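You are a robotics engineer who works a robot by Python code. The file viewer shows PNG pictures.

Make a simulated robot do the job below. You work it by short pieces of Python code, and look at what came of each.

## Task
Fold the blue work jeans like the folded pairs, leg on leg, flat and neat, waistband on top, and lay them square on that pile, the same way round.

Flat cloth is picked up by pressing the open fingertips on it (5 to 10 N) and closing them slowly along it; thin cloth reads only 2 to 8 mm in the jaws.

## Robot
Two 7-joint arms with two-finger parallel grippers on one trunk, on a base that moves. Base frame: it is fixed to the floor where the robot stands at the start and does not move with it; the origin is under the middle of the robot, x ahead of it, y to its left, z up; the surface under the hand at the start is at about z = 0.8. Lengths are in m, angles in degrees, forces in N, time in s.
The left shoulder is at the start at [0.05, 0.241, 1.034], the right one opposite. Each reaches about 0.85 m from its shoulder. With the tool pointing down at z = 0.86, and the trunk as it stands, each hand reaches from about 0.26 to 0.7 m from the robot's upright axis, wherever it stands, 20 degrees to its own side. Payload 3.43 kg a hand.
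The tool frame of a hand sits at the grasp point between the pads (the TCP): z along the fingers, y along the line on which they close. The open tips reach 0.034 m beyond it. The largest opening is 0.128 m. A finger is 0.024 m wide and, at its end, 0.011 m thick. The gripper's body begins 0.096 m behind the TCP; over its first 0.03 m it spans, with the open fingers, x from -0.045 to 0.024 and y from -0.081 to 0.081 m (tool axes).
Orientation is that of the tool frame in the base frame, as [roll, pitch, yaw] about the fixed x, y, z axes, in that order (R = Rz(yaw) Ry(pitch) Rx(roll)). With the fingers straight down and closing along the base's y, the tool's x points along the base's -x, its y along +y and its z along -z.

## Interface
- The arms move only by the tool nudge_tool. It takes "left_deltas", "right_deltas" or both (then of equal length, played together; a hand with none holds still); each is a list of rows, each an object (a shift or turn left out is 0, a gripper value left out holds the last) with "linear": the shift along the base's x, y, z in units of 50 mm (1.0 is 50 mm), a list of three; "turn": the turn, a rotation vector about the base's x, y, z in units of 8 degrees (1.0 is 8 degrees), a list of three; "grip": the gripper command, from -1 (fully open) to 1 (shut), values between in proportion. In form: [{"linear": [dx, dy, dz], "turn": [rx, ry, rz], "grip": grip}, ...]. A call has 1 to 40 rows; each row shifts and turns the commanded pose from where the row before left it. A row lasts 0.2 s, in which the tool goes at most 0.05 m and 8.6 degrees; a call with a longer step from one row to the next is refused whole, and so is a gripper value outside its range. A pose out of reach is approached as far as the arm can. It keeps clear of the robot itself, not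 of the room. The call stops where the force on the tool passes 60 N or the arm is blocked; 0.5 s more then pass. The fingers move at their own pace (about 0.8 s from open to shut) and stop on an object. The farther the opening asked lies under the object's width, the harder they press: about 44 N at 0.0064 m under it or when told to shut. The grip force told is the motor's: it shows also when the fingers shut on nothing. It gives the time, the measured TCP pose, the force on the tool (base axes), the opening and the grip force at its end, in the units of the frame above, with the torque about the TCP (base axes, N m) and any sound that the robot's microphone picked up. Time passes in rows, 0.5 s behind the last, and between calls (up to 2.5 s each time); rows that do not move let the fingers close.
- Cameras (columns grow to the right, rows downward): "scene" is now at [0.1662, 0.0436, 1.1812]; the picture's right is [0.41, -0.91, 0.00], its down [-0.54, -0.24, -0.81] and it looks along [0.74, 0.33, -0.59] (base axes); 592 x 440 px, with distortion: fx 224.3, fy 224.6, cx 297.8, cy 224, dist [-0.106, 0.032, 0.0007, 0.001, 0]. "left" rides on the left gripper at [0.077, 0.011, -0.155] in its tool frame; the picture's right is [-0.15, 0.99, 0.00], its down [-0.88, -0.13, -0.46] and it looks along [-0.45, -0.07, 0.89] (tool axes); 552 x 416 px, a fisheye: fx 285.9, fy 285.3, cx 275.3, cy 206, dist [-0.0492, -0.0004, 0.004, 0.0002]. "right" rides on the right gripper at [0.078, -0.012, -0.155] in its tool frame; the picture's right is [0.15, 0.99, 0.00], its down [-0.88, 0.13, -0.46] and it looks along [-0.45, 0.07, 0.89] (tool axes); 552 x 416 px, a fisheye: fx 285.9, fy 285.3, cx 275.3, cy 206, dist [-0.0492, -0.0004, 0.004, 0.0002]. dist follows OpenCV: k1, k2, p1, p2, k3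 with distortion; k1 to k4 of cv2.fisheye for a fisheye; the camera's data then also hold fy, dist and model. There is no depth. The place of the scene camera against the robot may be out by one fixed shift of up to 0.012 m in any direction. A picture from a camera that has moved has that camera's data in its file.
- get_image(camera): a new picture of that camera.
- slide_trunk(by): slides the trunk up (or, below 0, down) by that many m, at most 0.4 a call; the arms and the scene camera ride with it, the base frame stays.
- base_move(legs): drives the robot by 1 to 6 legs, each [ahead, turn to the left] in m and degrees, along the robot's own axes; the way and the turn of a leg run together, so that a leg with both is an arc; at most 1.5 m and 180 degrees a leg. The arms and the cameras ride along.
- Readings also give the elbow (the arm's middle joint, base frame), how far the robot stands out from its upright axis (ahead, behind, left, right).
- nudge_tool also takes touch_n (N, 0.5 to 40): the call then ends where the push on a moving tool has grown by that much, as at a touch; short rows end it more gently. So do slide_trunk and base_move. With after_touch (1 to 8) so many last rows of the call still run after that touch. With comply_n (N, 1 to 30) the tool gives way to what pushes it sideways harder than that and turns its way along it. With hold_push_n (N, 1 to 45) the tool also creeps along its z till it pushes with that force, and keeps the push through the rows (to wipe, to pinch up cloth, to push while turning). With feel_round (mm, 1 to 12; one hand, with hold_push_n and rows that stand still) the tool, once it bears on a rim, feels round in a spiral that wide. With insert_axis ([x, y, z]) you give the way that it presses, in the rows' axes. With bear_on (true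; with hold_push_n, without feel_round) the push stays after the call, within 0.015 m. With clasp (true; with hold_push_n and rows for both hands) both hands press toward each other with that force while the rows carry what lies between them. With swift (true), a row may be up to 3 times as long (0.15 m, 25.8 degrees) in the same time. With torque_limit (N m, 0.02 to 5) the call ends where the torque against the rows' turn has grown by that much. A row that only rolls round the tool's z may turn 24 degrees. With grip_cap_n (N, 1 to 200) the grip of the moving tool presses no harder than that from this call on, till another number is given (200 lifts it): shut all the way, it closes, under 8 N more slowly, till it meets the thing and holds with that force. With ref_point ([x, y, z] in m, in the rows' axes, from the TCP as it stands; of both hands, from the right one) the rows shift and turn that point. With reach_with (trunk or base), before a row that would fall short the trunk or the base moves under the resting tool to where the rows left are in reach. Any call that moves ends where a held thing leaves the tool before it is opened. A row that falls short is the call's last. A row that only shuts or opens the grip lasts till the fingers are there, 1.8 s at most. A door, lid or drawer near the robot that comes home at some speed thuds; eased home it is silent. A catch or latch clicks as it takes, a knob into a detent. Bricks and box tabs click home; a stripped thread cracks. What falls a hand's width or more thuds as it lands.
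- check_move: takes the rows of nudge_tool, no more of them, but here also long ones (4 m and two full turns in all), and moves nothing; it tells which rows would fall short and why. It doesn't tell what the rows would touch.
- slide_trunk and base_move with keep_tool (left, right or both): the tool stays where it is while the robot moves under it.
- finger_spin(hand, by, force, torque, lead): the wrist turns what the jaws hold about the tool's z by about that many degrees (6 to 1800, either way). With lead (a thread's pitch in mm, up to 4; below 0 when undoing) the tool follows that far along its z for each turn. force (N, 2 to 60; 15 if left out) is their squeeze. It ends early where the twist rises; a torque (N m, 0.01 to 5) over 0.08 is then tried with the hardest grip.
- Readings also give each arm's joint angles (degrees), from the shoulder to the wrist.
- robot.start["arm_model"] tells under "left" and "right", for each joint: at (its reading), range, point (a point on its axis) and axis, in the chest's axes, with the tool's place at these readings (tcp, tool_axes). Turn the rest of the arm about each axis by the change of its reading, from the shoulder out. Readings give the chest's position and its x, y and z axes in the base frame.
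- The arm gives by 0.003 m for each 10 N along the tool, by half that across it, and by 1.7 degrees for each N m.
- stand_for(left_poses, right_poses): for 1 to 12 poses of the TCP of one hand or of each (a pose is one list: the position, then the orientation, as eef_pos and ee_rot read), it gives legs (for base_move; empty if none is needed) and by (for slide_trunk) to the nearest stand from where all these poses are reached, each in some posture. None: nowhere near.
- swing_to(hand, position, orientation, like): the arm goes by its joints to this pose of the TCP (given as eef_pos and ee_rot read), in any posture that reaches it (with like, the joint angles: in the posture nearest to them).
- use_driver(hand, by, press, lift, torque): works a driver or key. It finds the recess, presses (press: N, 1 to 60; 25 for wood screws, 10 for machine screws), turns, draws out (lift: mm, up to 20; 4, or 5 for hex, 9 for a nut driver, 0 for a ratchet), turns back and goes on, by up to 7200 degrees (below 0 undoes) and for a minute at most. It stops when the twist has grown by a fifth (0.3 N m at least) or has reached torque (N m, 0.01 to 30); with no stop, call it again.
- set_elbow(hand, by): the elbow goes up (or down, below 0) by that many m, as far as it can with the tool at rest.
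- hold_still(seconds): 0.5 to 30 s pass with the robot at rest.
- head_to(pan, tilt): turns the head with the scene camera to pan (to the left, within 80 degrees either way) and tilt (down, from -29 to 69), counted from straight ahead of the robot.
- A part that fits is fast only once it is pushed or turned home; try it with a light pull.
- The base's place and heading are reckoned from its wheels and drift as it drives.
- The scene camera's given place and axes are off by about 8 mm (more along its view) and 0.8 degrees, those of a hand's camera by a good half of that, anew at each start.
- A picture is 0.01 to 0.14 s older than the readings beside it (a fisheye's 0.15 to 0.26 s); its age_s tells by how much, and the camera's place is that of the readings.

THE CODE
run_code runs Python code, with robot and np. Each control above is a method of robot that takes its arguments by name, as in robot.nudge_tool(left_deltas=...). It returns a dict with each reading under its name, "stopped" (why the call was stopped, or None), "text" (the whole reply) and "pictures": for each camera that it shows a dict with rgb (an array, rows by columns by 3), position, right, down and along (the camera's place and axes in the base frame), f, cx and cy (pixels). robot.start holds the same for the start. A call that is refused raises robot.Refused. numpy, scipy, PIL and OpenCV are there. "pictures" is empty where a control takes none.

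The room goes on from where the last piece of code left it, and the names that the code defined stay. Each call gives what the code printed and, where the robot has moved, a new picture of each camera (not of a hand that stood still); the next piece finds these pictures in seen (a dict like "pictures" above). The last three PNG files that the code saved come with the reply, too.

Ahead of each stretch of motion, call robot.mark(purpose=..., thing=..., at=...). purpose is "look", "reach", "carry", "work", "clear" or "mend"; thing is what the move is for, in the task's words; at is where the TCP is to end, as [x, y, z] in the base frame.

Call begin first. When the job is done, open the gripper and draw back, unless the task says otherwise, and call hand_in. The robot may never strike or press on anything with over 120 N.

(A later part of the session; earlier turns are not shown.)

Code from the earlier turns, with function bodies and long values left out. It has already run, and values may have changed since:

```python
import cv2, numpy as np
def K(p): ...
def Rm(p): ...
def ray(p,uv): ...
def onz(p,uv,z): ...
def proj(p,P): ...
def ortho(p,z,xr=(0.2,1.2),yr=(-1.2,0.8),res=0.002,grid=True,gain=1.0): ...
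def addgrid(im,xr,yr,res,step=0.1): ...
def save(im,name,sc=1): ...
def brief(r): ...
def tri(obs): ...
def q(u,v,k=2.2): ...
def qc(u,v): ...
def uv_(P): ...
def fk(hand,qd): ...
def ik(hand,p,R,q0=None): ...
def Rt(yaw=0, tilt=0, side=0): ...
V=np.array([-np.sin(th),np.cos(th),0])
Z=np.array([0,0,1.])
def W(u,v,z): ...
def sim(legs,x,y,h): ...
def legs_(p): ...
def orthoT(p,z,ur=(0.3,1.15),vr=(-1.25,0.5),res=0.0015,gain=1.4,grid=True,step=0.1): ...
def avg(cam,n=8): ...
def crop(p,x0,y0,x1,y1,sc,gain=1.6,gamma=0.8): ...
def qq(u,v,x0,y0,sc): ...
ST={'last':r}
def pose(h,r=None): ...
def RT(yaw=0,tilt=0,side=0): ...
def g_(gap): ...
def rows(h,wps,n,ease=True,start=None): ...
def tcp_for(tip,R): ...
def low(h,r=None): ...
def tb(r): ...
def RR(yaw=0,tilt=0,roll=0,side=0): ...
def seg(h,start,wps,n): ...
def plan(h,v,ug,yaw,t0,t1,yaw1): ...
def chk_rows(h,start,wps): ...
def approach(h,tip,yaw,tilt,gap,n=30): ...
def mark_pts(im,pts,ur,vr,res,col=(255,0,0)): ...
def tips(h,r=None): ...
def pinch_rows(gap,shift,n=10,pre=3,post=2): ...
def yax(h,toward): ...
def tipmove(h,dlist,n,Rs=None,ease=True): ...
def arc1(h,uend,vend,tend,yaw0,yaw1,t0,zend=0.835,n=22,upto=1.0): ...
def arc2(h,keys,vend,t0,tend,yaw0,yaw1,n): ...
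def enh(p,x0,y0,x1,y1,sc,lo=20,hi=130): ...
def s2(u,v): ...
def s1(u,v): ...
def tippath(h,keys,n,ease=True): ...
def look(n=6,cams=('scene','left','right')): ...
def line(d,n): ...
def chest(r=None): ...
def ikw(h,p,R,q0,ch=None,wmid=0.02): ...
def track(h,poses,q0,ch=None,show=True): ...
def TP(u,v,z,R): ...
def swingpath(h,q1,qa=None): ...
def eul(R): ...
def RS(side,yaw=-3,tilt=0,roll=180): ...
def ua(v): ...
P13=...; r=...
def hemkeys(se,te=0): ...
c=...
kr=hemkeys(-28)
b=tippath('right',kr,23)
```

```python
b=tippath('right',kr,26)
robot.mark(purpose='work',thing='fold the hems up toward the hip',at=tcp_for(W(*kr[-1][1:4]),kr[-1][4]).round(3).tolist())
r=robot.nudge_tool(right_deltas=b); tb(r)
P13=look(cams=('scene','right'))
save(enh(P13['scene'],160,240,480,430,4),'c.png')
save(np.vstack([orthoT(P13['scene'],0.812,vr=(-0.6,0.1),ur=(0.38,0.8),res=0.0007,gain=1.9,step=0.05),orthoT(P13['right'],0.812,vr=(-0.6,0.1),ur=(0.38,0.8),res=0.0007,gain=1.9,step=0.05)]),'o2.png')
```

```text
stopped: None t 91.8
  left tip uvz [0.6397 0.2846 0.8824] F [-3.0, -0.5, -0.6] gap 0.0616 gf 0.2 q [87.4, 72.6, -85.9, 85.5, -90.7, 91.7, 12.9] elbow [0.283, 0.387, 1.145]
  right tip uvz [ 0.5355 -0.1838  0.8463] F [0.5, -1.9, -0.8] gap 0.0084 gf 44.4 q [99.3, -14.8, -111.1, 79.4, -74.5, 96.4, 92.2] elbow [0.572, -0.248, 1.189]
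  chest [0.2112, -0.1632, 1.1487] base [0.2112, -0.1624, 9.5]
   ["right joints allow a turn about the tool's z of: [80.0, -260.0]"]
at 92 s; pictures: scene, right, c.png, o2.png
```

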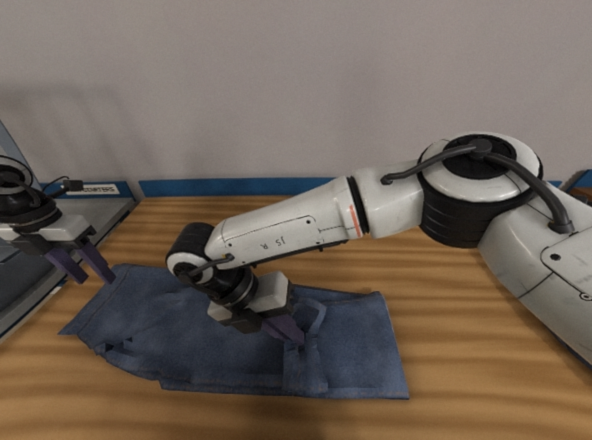

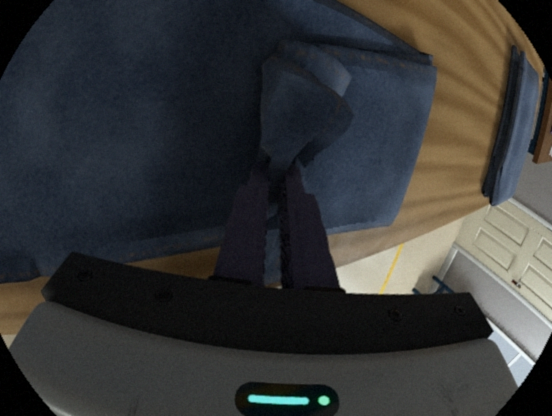

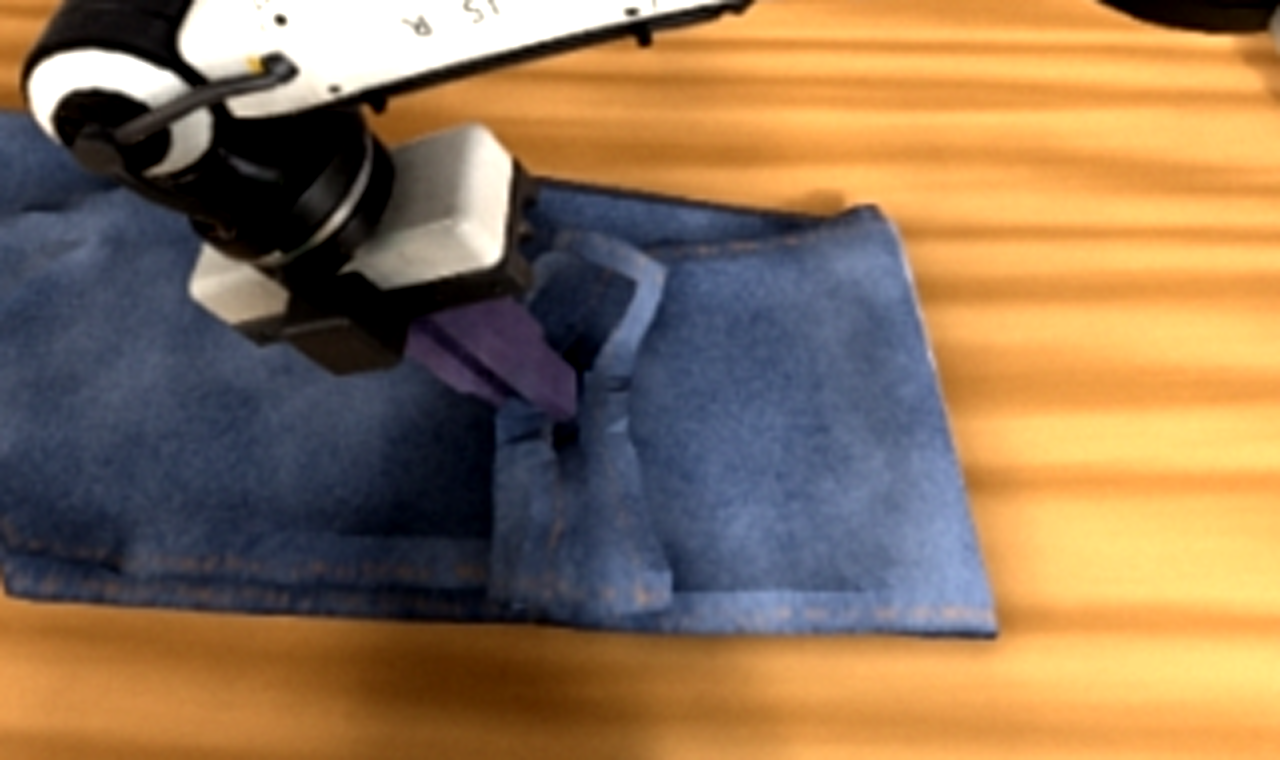

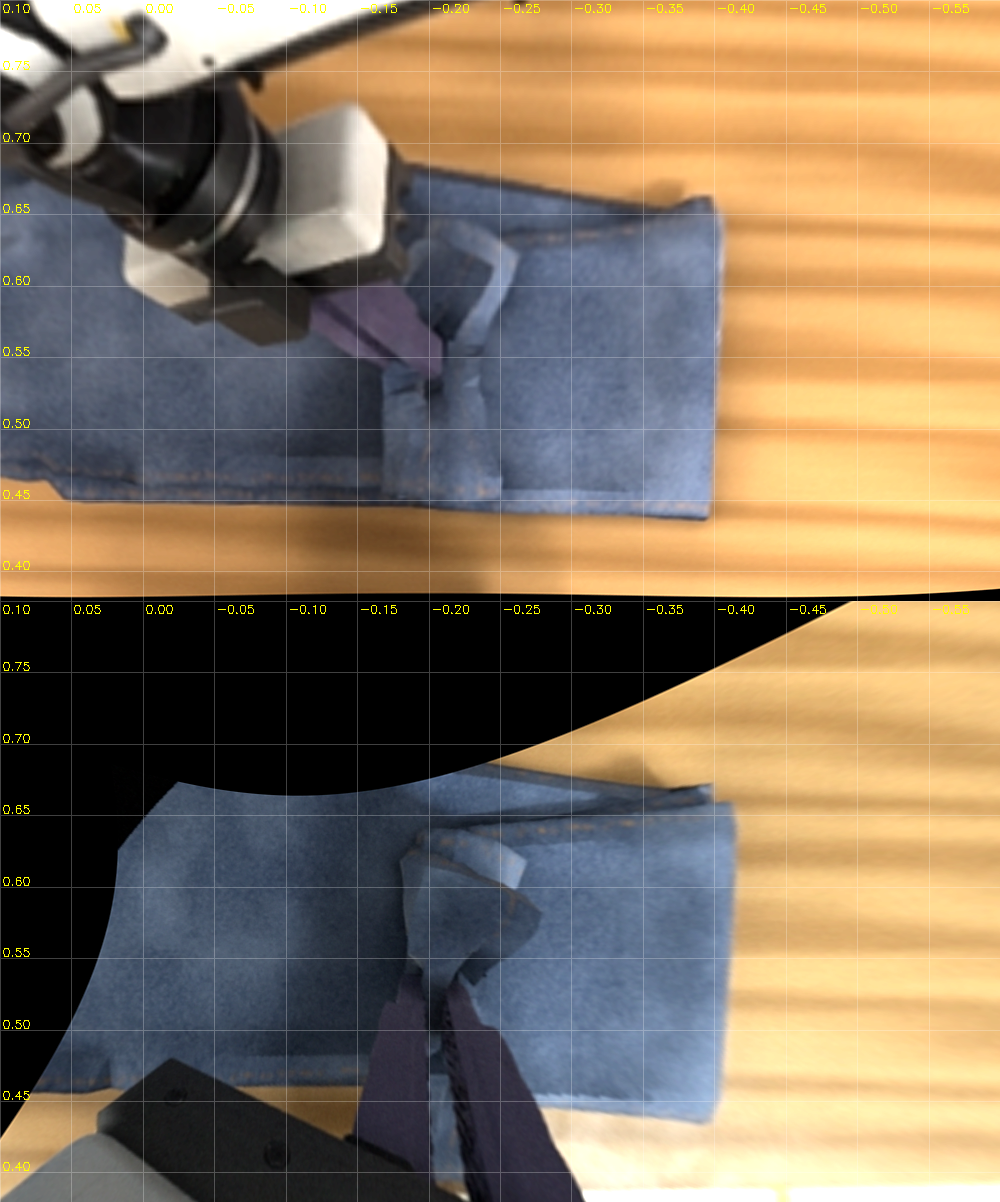

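```python
k1=[(1,ua(-0.152),-0.152,0.832,RS(-16))]
b=tippath('right',k1,4)
b+=[{'grip':g_(0.022)},{'grip':g_(0.03)},{'grip':g_(0.03)}]
st=TP(*k1[0][1:4],k1[0][4])
w=[(0.3,)+TP(ua(-0.115),-0.115,0.825,RS(-5)),(0.85,)+TP(ua(-0.03),-0.03,0.826,RS(12)),(1,)+TP(ua(-0.02),-0.02,0.84,RS(15))]
b+=rows('right',w,11,ease=False,start=st)
st=w[-1][1:]
b+=rows('right',[(0.4,)+TP(0.55,-0.05,0.90,RS(15)),(1,)+TP(0.55,-0.2,0.94,RS(5))],8,ease=False,start=st)
c=robot.check_move(right_deltas=b); print(c['text'])
if 'every row' in c['text']:
    robot.mark(purpose='work',thing='lay the hems flat on the thigh',at=TP(ua(-0.02),-0.02,0.84,RS(15))[0].round(3).tolist())
    r=robot.nudge_tool(right_deltas=b[:18]); tb(r)
    robot.mark(purpose='clear',thing='hems of the blue work jeans',at=TP(0.55,-0.2,0.94,RS(5))[0].round(3).tolist())
    r=robot.nudge_tool(right_deltas=b[18:]); tb(r)
    P14=look(cams=('scene','right'))
    save(enh(P14['scene'],160,240,480,430,4),'c.png')
    save(np.vstack([orthoT(P14['scene'],0.815,vr=(-0.5,0.2),ur=(0.38,0.8),res=0.0007,gain=1.9,step=0.05),orthoT(P14['right'],0.815,vr=(-0.5,0.2),ur=(0.38,0.8),res=0.0007,gain=1.9,step=0.05)]),'o2.png')
```

```text
every row is in reach
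stopped: None t 101.1
  left tip uvz [0.6397 0.2847 0.8824] F [-2.9, -0.4, -0.6] gap 0.0616 gf 0.0 q [87.4, 72.5, -85.9, 85.5, -90.6, 91.7, 12.9] elbow [0.283, 0.387, 1.145]
  right tip uvz [ 0.5438 -0.0194  0.8408] F [1.2, -1.1, -0.2] gap 0.0304 gf 0.1 q [93.1, -6.8, -101.5, 87.3, -88.3, 63.7, 97.0] elbow [0.592, -0.287, 1.161]
  chest [0.2111, -0.1631, 1.1487] base [0.2112, -0.1624, 9.5]
   ["right joints allow a turn about the tool's z of: [80.0, -260.0]"]
stopped: None t 103.3
  left tip uvz [0.6397 0.2849 0.8823] F [-2.0, -1.1, 0.7] gap 0.0616 gf 0.0 q [87.4, 72.6, -85.9, 85.5, -90.6, 91.7, 12.9] elbow [0.283, 0.387, 1.145]
  right tip uvz [ 0.5496 -0.1994  0.9404] F [0.9, -0.8, -0.1] gap 0.0304 gf 0.1 q [106.5, 19.1, -95.8, 108.7, -75.7, 79.9, 91.3] elbow [0.598, -0.426, 1.232]
  chest [0.2112, -0.1629, 1.1485] base [0.2112, -0.1623, 9.5]
   ["right joints allow a turn about the tool's z of: [130.0, -260.0]"]
at 103 s; pictures: scene, right, c.png, o2.png
```

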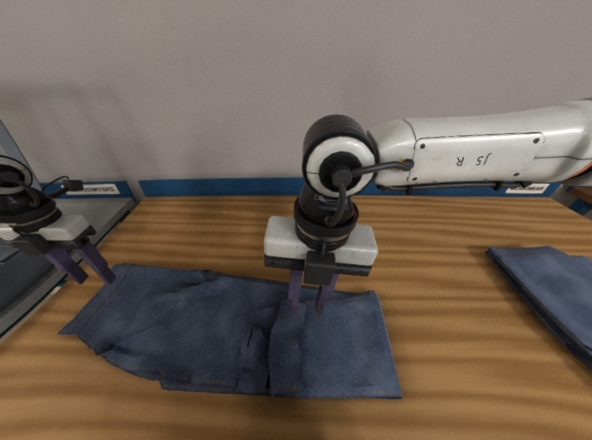

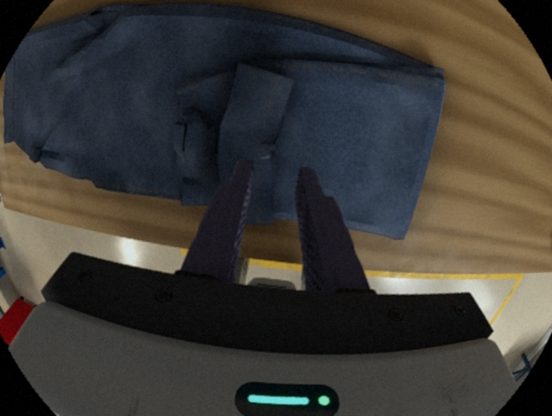

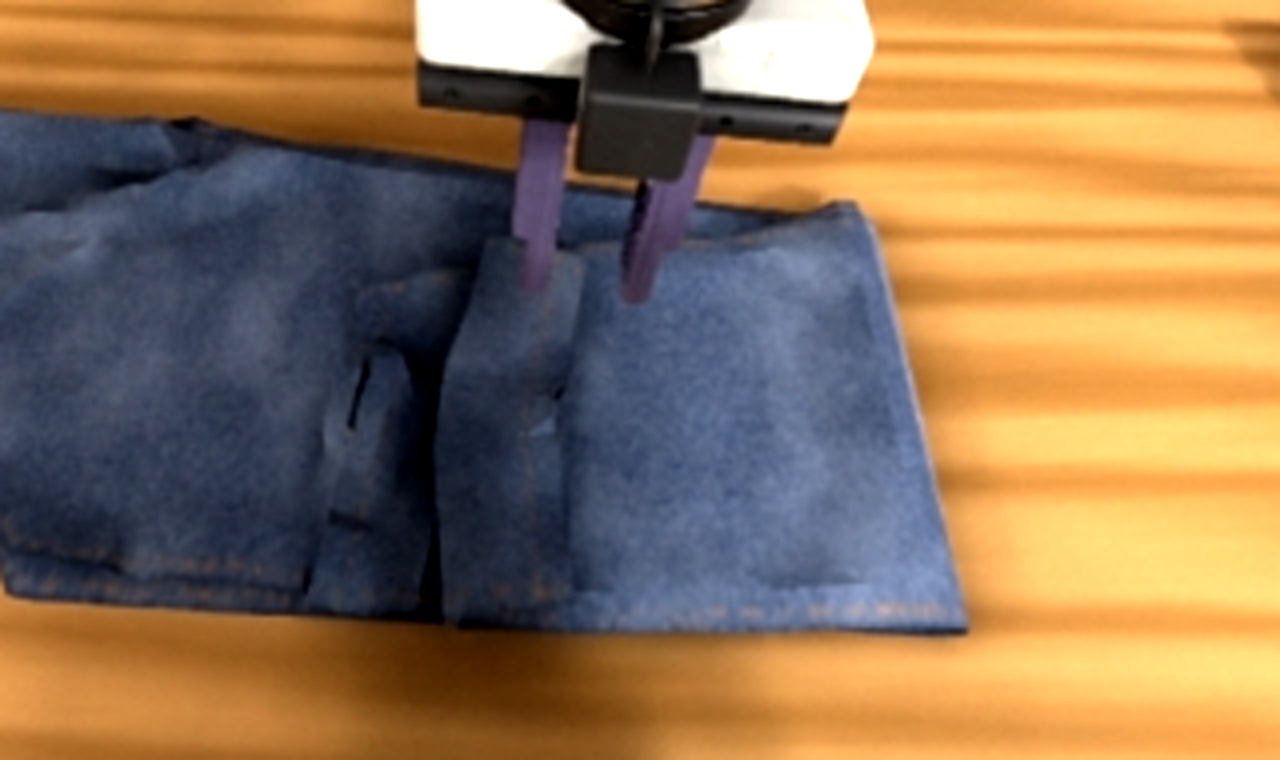

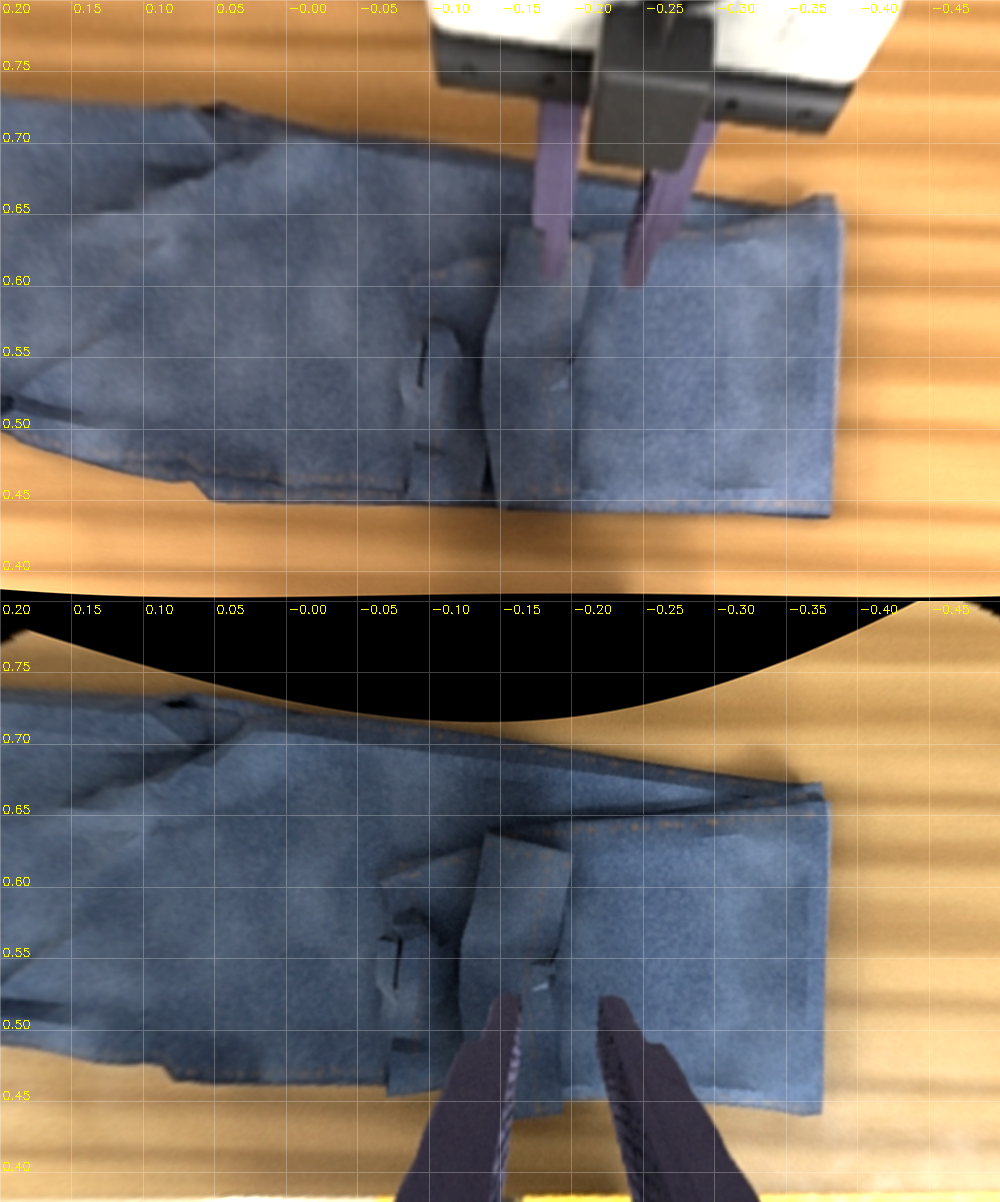

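```python
k1=[(0.6,0.54,-0.235,0.86,RS(10),0.006),(1,0.54,-0.232,0.8205,RS(12),0.006)]
b=tippath('right',k1,6)
b+=line(W(0.009,0.19,0),12)+line(W(0,0.008,0.02),1)
st=TP(0.549,-0.034,0.8405,RS(12))
b2=rows('right',[(0.2,)+TP(0.55,-0.05,0.895,RS(12)),(1,)+TP(0.55,-0.50,0.94,RS(0))],14,ease=False,start=st)
c=robot.check_move(right_deltas=b+b2); print(c['text'])
if 'every row' in c['text']:
    robot.mark(purpose='mend',thing='brush the upper hem flat',at=st[0].round(3).tolist())
    r=robot.nudge_tool(right_deltas=b); tb(r)
    robot.mark(purpose='clear',thing='hems of the blue work jeans',at=TP(0.55,-0.5,0.94,RS(0))[0].round(3).tolist())
    r=robot.nudge_tool(right_deltas=b2); tb(r)
    P14=look()
    save(enh(P14['scene'],40,240,440,420,3.3),'c.png')
    save(np.vstack([orthoT(P14['scene'],0.813,vr=(-0.45,0.4),ur=(0.38,0.8),res=0.0007,gain=1.9,step=0.05),orthoT(P14['right'],0.815,vr=(-0.45,0.4),ur=(0.38,0.8),res=0.0007,gain=1.9,step=0.05)]),'o2.png')
```

```text
Traceback (most recent call last):
  File "code42", line 6, in <module>
    b2=rows('right',[(0.2,)+TP(0.55,-0.05,0.895,RS(12)),(1,)+TP(0.55,-0.50,0.94,RS(0))],14,ease=False,start=st)
  File "code9", line 30, in rows
    assert ml<=1 and mt<=1.07,(ml,mt)
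           ^^^^^^^^^^^^^^^^^^
AssertionError: (np.float64(1.2901804451316103), np.float64(0.13392519180497744))
at 103 s; pictures: none, as the robot has not moved
```

```python
rows0=rows
def rows(h,wps,n,ease=True,start=None):
    while True:
        try: return rows0(h,wps,n,ease,start)
        except AssertionError:
            n+=1
            if n>40: raise
b2=rows('right',[(0.15,)+TP(0.55,-0.05,0.895,RS(12)),(1,)+TP(0.55,-0.50,0.94,RS(0))],14,ease=False,start=st)
c=robot.check_move(right_deltas=b+b2); print(c['text'])
if 'every row' in c['text']:
    robot.mark(purpose='mend',thing='brush the upper hem flat',at=st[0].round(3).tolist())
    r=robot.nudge_tool(right_deltas=b); tb(r)
    robot.mark(purpose='clear',thing='hems of the blue work jeans',at=TP(0.55,-0.5,0.94,RS(0))[0].round(3).tolist())
    r=robot.nudge_tool(right_deltas=b2); tb(r)
    P14=look()
    save(enh(P14['scene'],40,240,440,420,3.3),'c.png')
    save(np.vstack([orthoT(P14['scene'],0.813,vr=(-0.45,0.4),ur=(0.38,0.8),res=0.0007,gain=1.9,step=0.05),orthoT(P14['right'],0.815,vr=(-0.45,0.4),ur=(0.38,0.8),res=0.0007,gain=1.9,step=0.05)]),'o2.png')
```

```text
every row is in reach
stopped: None t 107.6
  left tip uvz [0.6397 0.2846 0.8824] F [-0.5, 0.3, 1.0] gap 0.0616 gf 0.0 q [87.5, 72.5, -85.9, 85.5, -90.6, 91.8, 12.9] elbow [0.283, 0.387, 1.144]
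  right tip uvz [ 0.5497 -0.0345  0.8403] F [0.1, -0.5, -0.6] gap 0.006 gf 0.0 q [90.9, -5.9, -98.7, 85.9, -89.0, 69.4, 94.5] elbow [0.594, -0.291, 1.149]
  chest [0.2112, -0.1632, 1.1478] base [0.2112, -0.1624, 9.5]
   ["right joints allow a turn about the tool's z of: [80.0, -260.0]"]
stopped: None t 112.1
  left tip uvz [0.6397 0.2848 0.8823] F [0.8, 0.0, 1.6] gap 0.0616 gf 0.0 q [87.3, 72.6, -85.9, 85.5, -90.6, 91.7, 12.9] elbow [0.283, 0.387, 1.145]
  right tip uvz [ 0.5506 -0.5014  0.9394] F [0.3, -0.8, 0.8] gap 0.006 gf 0.1 q [104.7, 70.3, -94.6, 121.5, -80.7, 95.1, 54.3] elbow [0.465, -0.654, 1.179]
  chest [0.2112, -0.1631, 1.1488] base [0.2112, -0.1624, 9.5]
   ["right joints allow a turn about the tool's z of: [110.0, -220.0]"]
at 112 s; pictures: scene, right, c.png, o2.png
```

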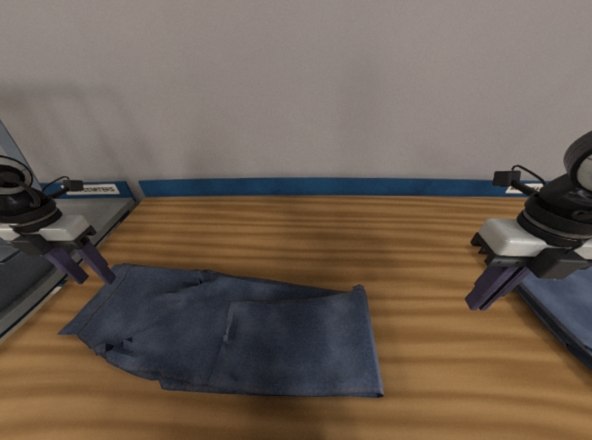

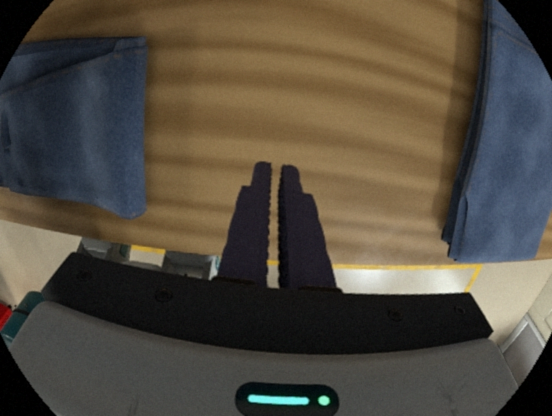

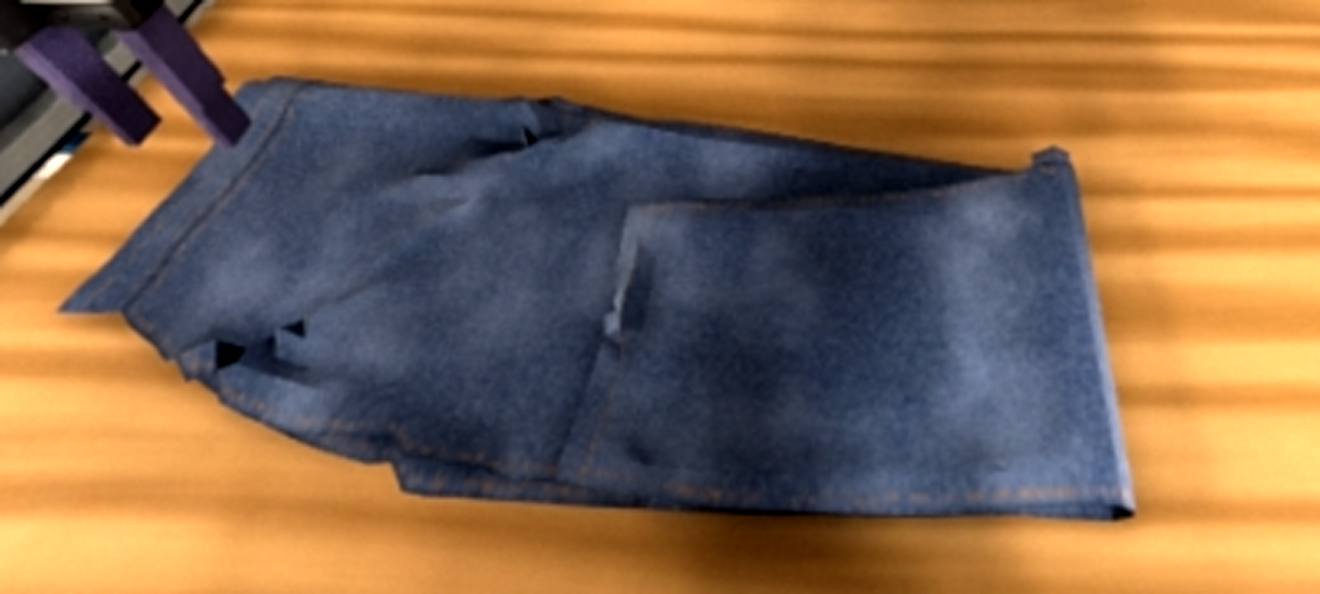

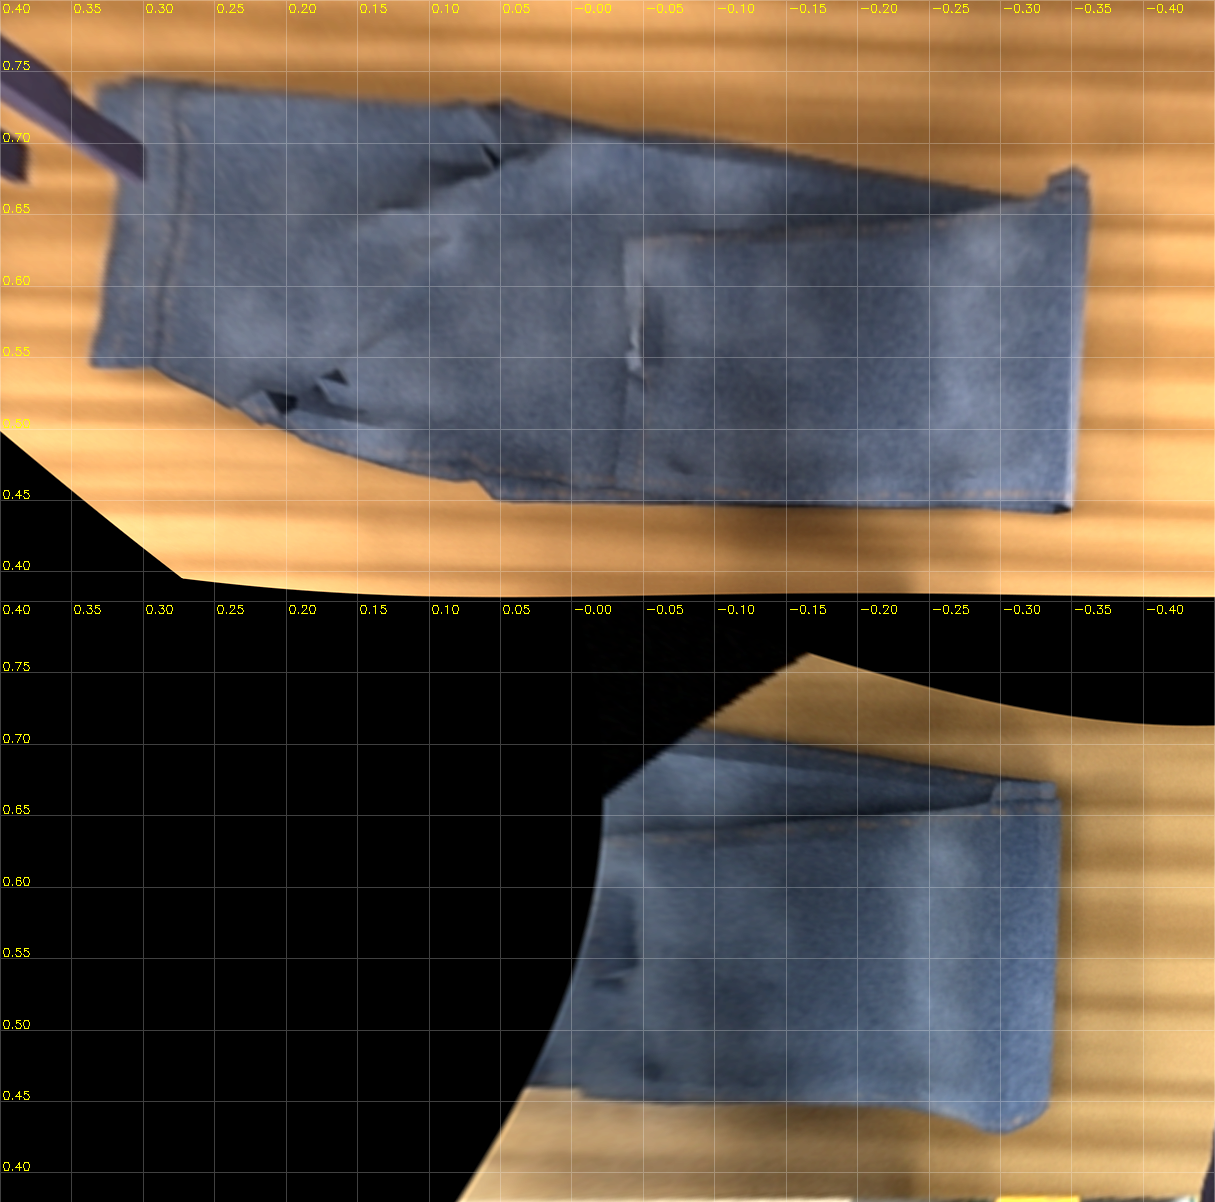

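```python
P14=look(10,cams=('scene','right'))
save(np.hstack([enh(P14['right'],0,20,170,240,4.5,20,130),enh(P14['right'],420,0,552,220,4.5,20,130)]),'r.png')
save(enh(P14['scene'],190,270,400,410,6.3,30,120),'c.png')
save(orthoT(P14['right'],0.836,vr=(-1.1,-0.65),ur=(0.35,0.85),res=0.0007,gain=1.9,step=0.05),'o2.png')
```

```text
at 112 s; pictures: r.png, c.png, o2.png
```

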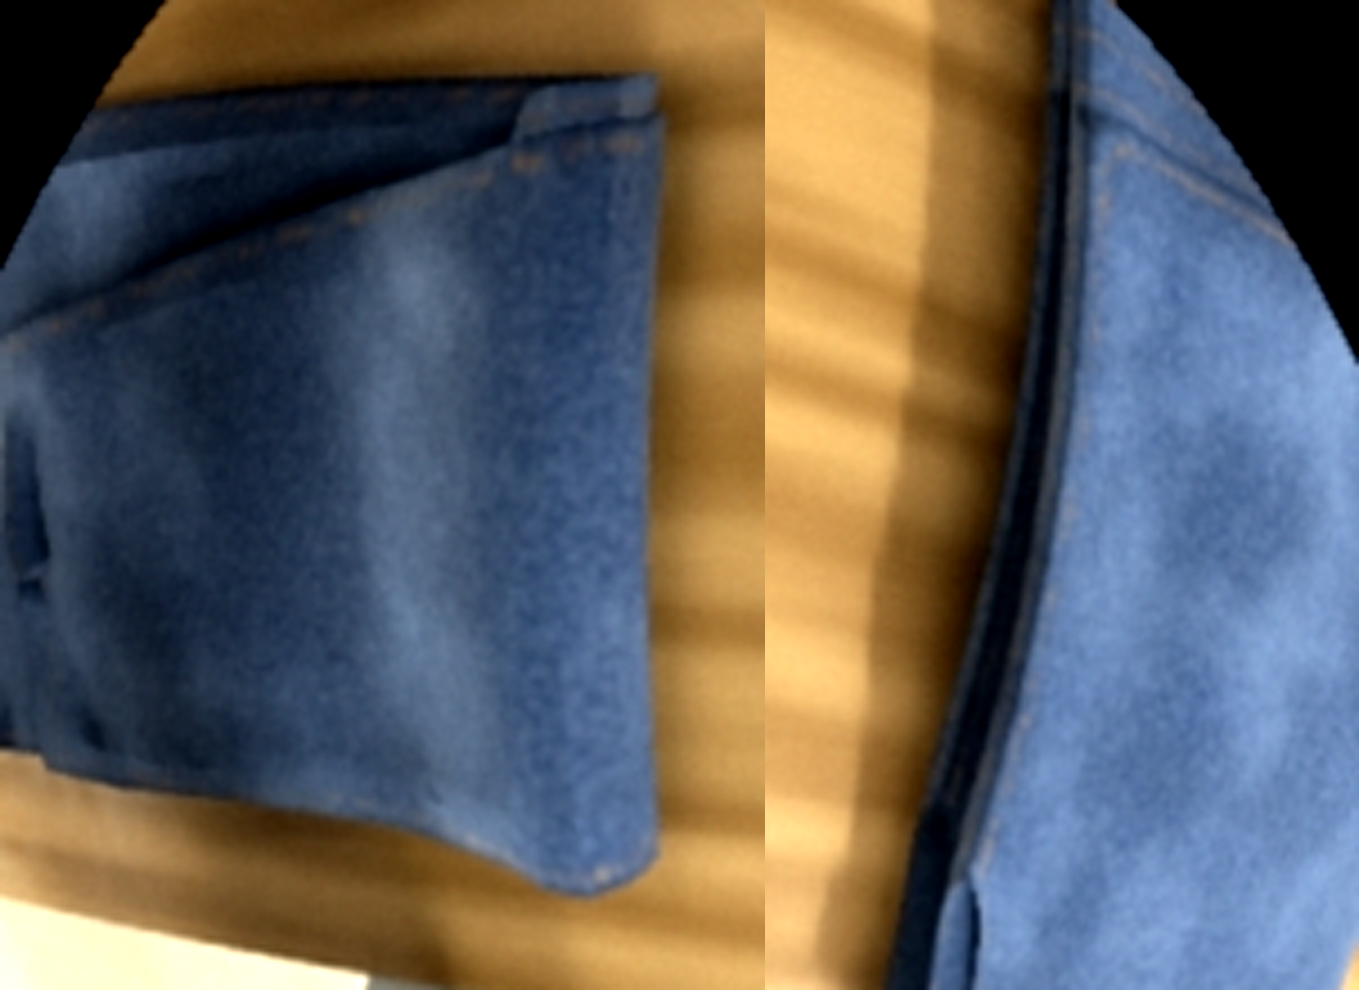

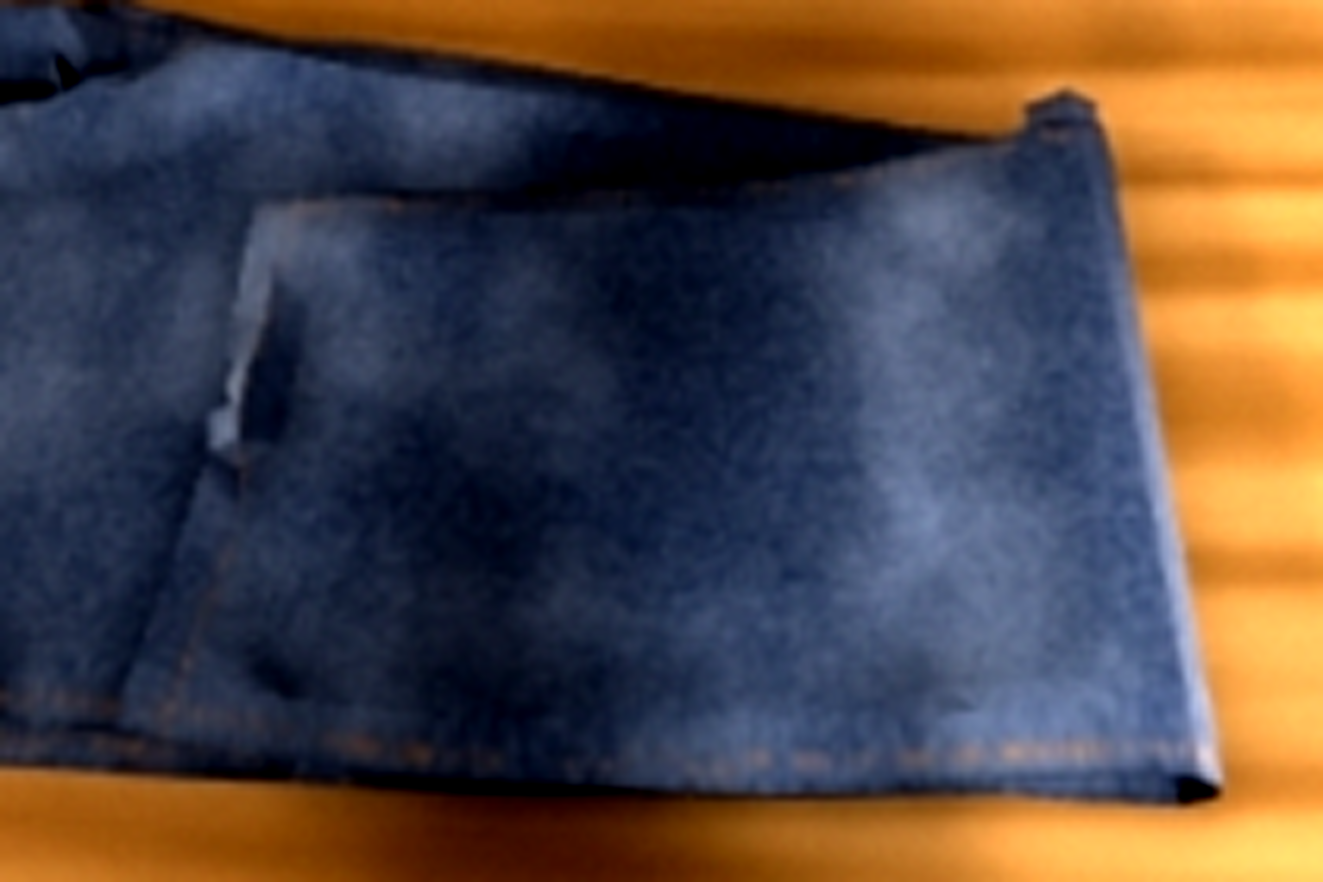

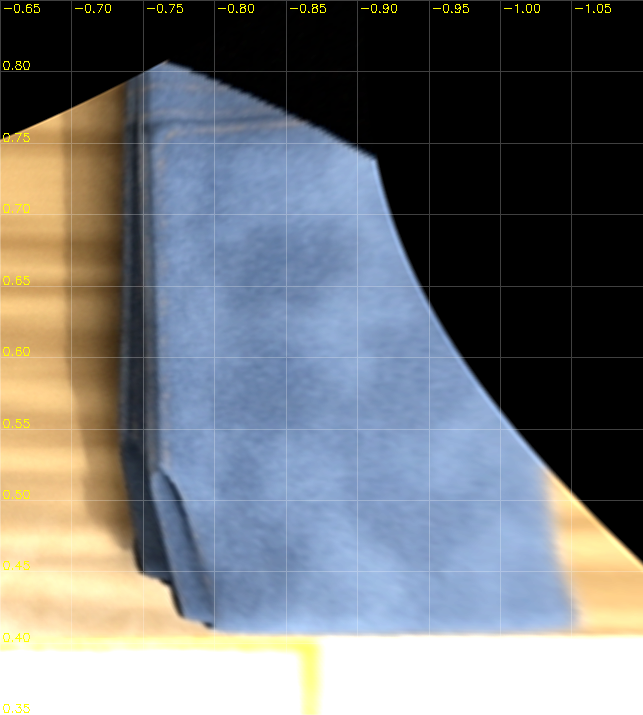

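```python
RLw=RR(-4,0,180)
a=tippath('left',[(1,0.636,0.293,0.825,RLw,0.058)],4)
b=tippath('right',[(1,0.55,-0.40,0.90,RS(0))],4)
robot.mark(purpose='reach',thing='waistband of the blue work jeans',at=tcp_for(W(0.636,0.293,0.807),RLw).round(3).tolist())
r=robot.nudge_tool(left_deltas=a); ST['last']=r
r=robot.nudge_tool(left_deltas=line(-0.027*Z,9),touch_n=5); tb(r)
PL=avg('left',3); save(enh(PL,100,20,500,300,3),'l.png')
robot.mark(purpose='work',thing='pinch the waistband',at=(pose('left')[0]-0.027*V).round(3).tolist())
r=robot.nudge_tool(left_deltas=pinch_rows(0.058,0.027*yax('left',-V)),hold_push_n=10); tb(r)
```

```text
stopped: stopped in row 8 (left hand): the force on the tool changed by as much as was asked; the commanded pose now lies on the row's line, as far along as the tool got t 115.6
  left tip uvz [0.6363 0.293  0.8093] F [-0.8, -0.8, 5.2] gap 0.0576 gf 0.2 q [78.9, 72.4, -88.3, 83.8, -92.4, 81.0, 7.6] elbow [0.282, 0.387, 1.128]
  right tip uvz [ 0.5504 -0.5012  0.9393] F [0.4, -1.0, 0.6] gap 0.006 gf 0.1 q [104.7, 70.2, -94.6, 121.5, -80.7, 95.1, 54.4] elbow [0.466, -0.654, 1.179]
  chest [0.211, -0.1634, 1.1488] base [0.2112, -0.1624, 9.5]
   ["left joints allow a turn about the tool's z of: [180.0, -160.0]", "stopped in row 8 (left hand): the force on the tool changed by as much as was asked; the commanded pose now lies on the row's line, as far along as the tool got"]
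stopped: None t 118.8
  left tip uvz [0.6358 0.2679 0.8075] F [-3.0, 2.8, 9.9] gap 0.0084 gf 41.4 q [78.4, 72.0, -88.1, 88.5, -94.0, 80.5, 13.3] elbow [0.284, 0.386, 1.126]
  right tip uvz [ 0.5501 -0.5012  0.9394] F [0.2, -0.8, 0.6] gap 0.006 gf 0.1 q [104.7, 70.2, -94.6, 121.5, -80.7, 95.1, 54.4] elbow [0.466, -0.654, 1.179]
  chest [0.2107, -0.1636, 1.1488] base [0.2112, -0.1624, 9.5]
   ["left joints allow a turn about the tool's z of: [180.0, -160.0]"]
at 119 s; pictures: scene, left, l.png
```

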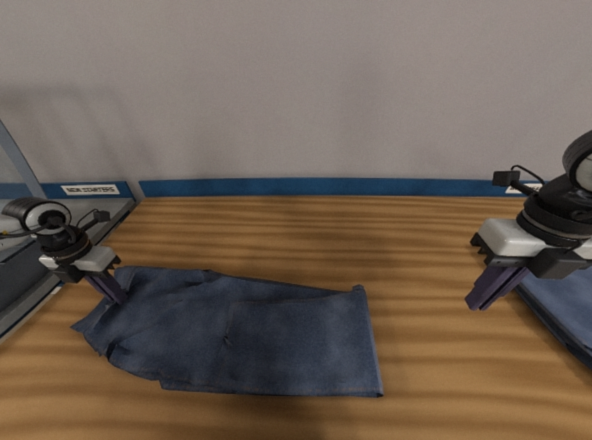

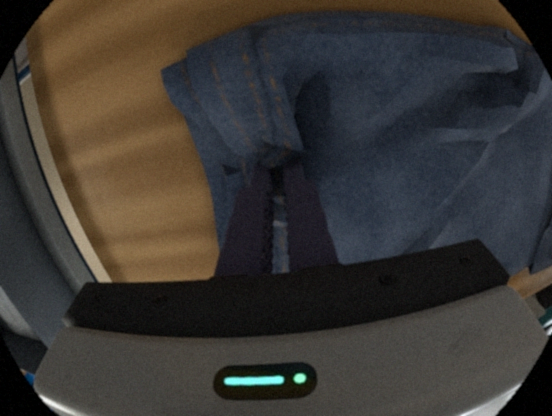

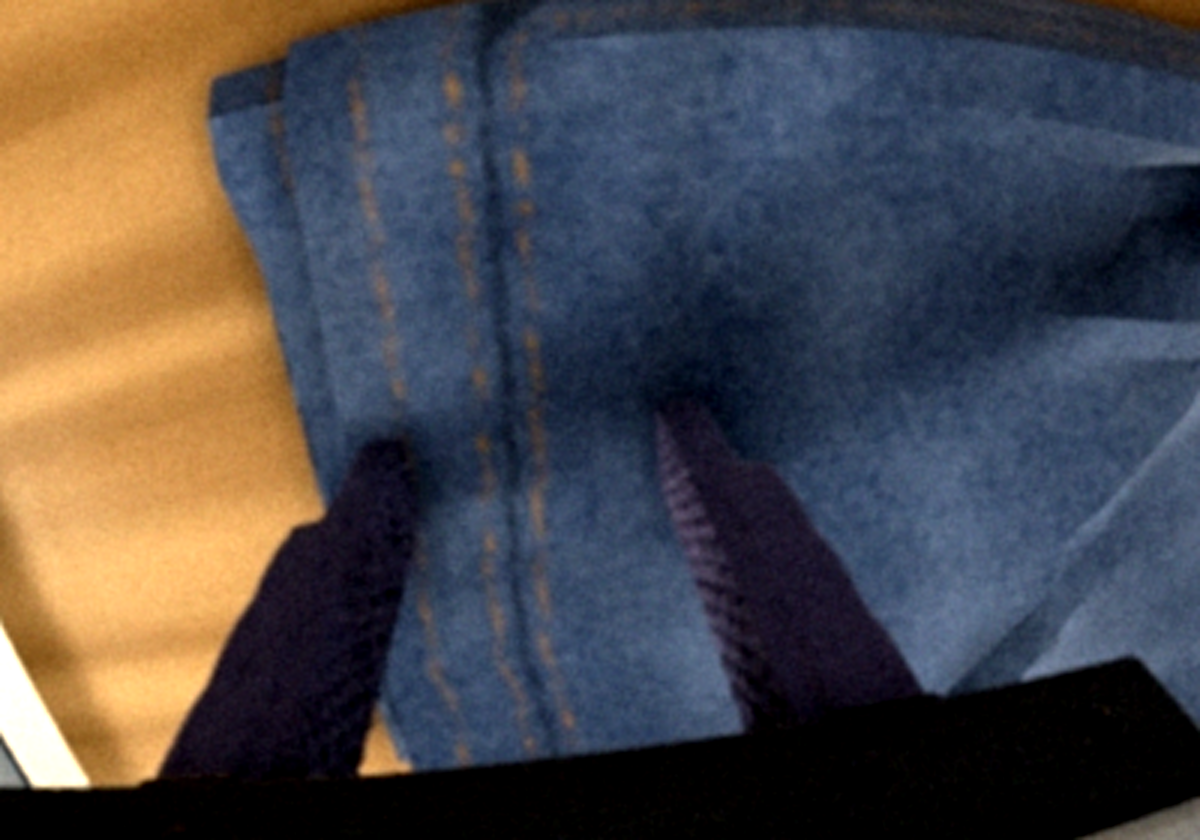

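```python
b=tippath('right',[(0.75,0.55,-0.20,0.875,RS(0)),(1,0.55,-0.185,0.83,RS(0))],10)
robot.mark(purpose='mend',thing='roll the knee fold back out',at=tcp_for(W(0.55,-0.185,0.815),RS(0)).round(3).tolist())
r=robot.nudge_tool(right_deltas=b); ST['last']=r
r=robot.nudge_tool(right_deltas=line(-0.024*Z,8),touch_n=5); tb(r)
robot.mark(purpose='mend',thing='roll the knee fold back out',at=(pose('right')[0]-0.075*V).round(3).tolist())
b=line(W(-0.0035,-0.072,0.0008),8)+line(W(0,-0.003,0.02),1)
r=robot.nudge_tool(right_deltas=b); ST['last']=r
robot.mark(purpose='clear',thing='knee fold',at=TP(0.56,-0.56,0.93,RS(0))[0].round(3).tolist())
r=robot.nudge_tool(right_deltas=tippath('right',[(0.25,0.55,-0.29,0.89,RS(0)),(1,0.56,-0.56,0.93,RS(0))],10)); tb(r)
P15=look(6,cams=('scene','right'))
save(enh(P15['scene'],40,240,440,420,3.3),'c.png')
save(np.vstack([orthoT(P15['scene'],0.813,vr=(-0.45,0.4),ur=(0.38,0.8),res=0.0007,gain=1.9,step=0.05),orthoT(P15['right'],0.815,vr=(-0.45,0.4),ur=(0.38,0.8),res=0.0007,gain=1.9,step=0.05)]),'o2.png')
```

```text
stopped: stopped in row 8 (right hand): the force on the tool changed by as much as was asked; the commanded pose now lies on the row's line, as far along as the tool got t 124.9
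  left tip uvz [0.6358 0.2679 0.8084] F [-1.6, 0.5, 5.0] gap 0.0084 gf 41.7 q [78.4, 72.1, -88.1, 88.7, -94.1, 80.4, 13.4] elbow [0.283, 0.386, 1.127]
  right tip uvz [ 0.5499 -0.1849  0.8123] F [1.1, -0.2, 3.4] gap 0.006 gf 0.1 q [89.7, 11.2, -102.0, 102.5, -92.8, 78.1, 94.4] elbow [0.611, -0.383, 1.144]
  chest [0.2108, -0.1635, 1.1495] base [0.2112, -0.1624, 9.5]
   ["right joints allow a turn about the tool's z of: [80.0, -260.0]", "stopped in row 8 (right hand): the force on the tool changed by as much as was asked; the commanded pose now lies on the row's line, as far along as the tool got"]
stopped: None t 130.3
  left tip uvz [0.6358 0.2679 0.8083] F [-1.7, 0.4, 5.3] gap 0.0084 gf 41.2 q [78.3, 72.1, -88.1, 88.7, -94.1, 80.3, 13.4] elbow [0.283, 0.386, 1.127]
  right tip uvz [ 0.5598 -0.5604  0.9297] F [0.5, 0.2, 0.5] gap 0.006 gf 0.1 q [101.9, 76.8, -93.8, 116.4, -84.1, 95.8, 42.6] elbow [0.437, -0.671, 1.167]
  chest [0.2109, -0.1635, 1.1499] base [0.2112, -0.1624, 9.5]
   ["right joints allow a turn about the tool's z of: [130.0, -210.0]"]
at 130 s; pictures: scene, right, c.png, o2.png
```

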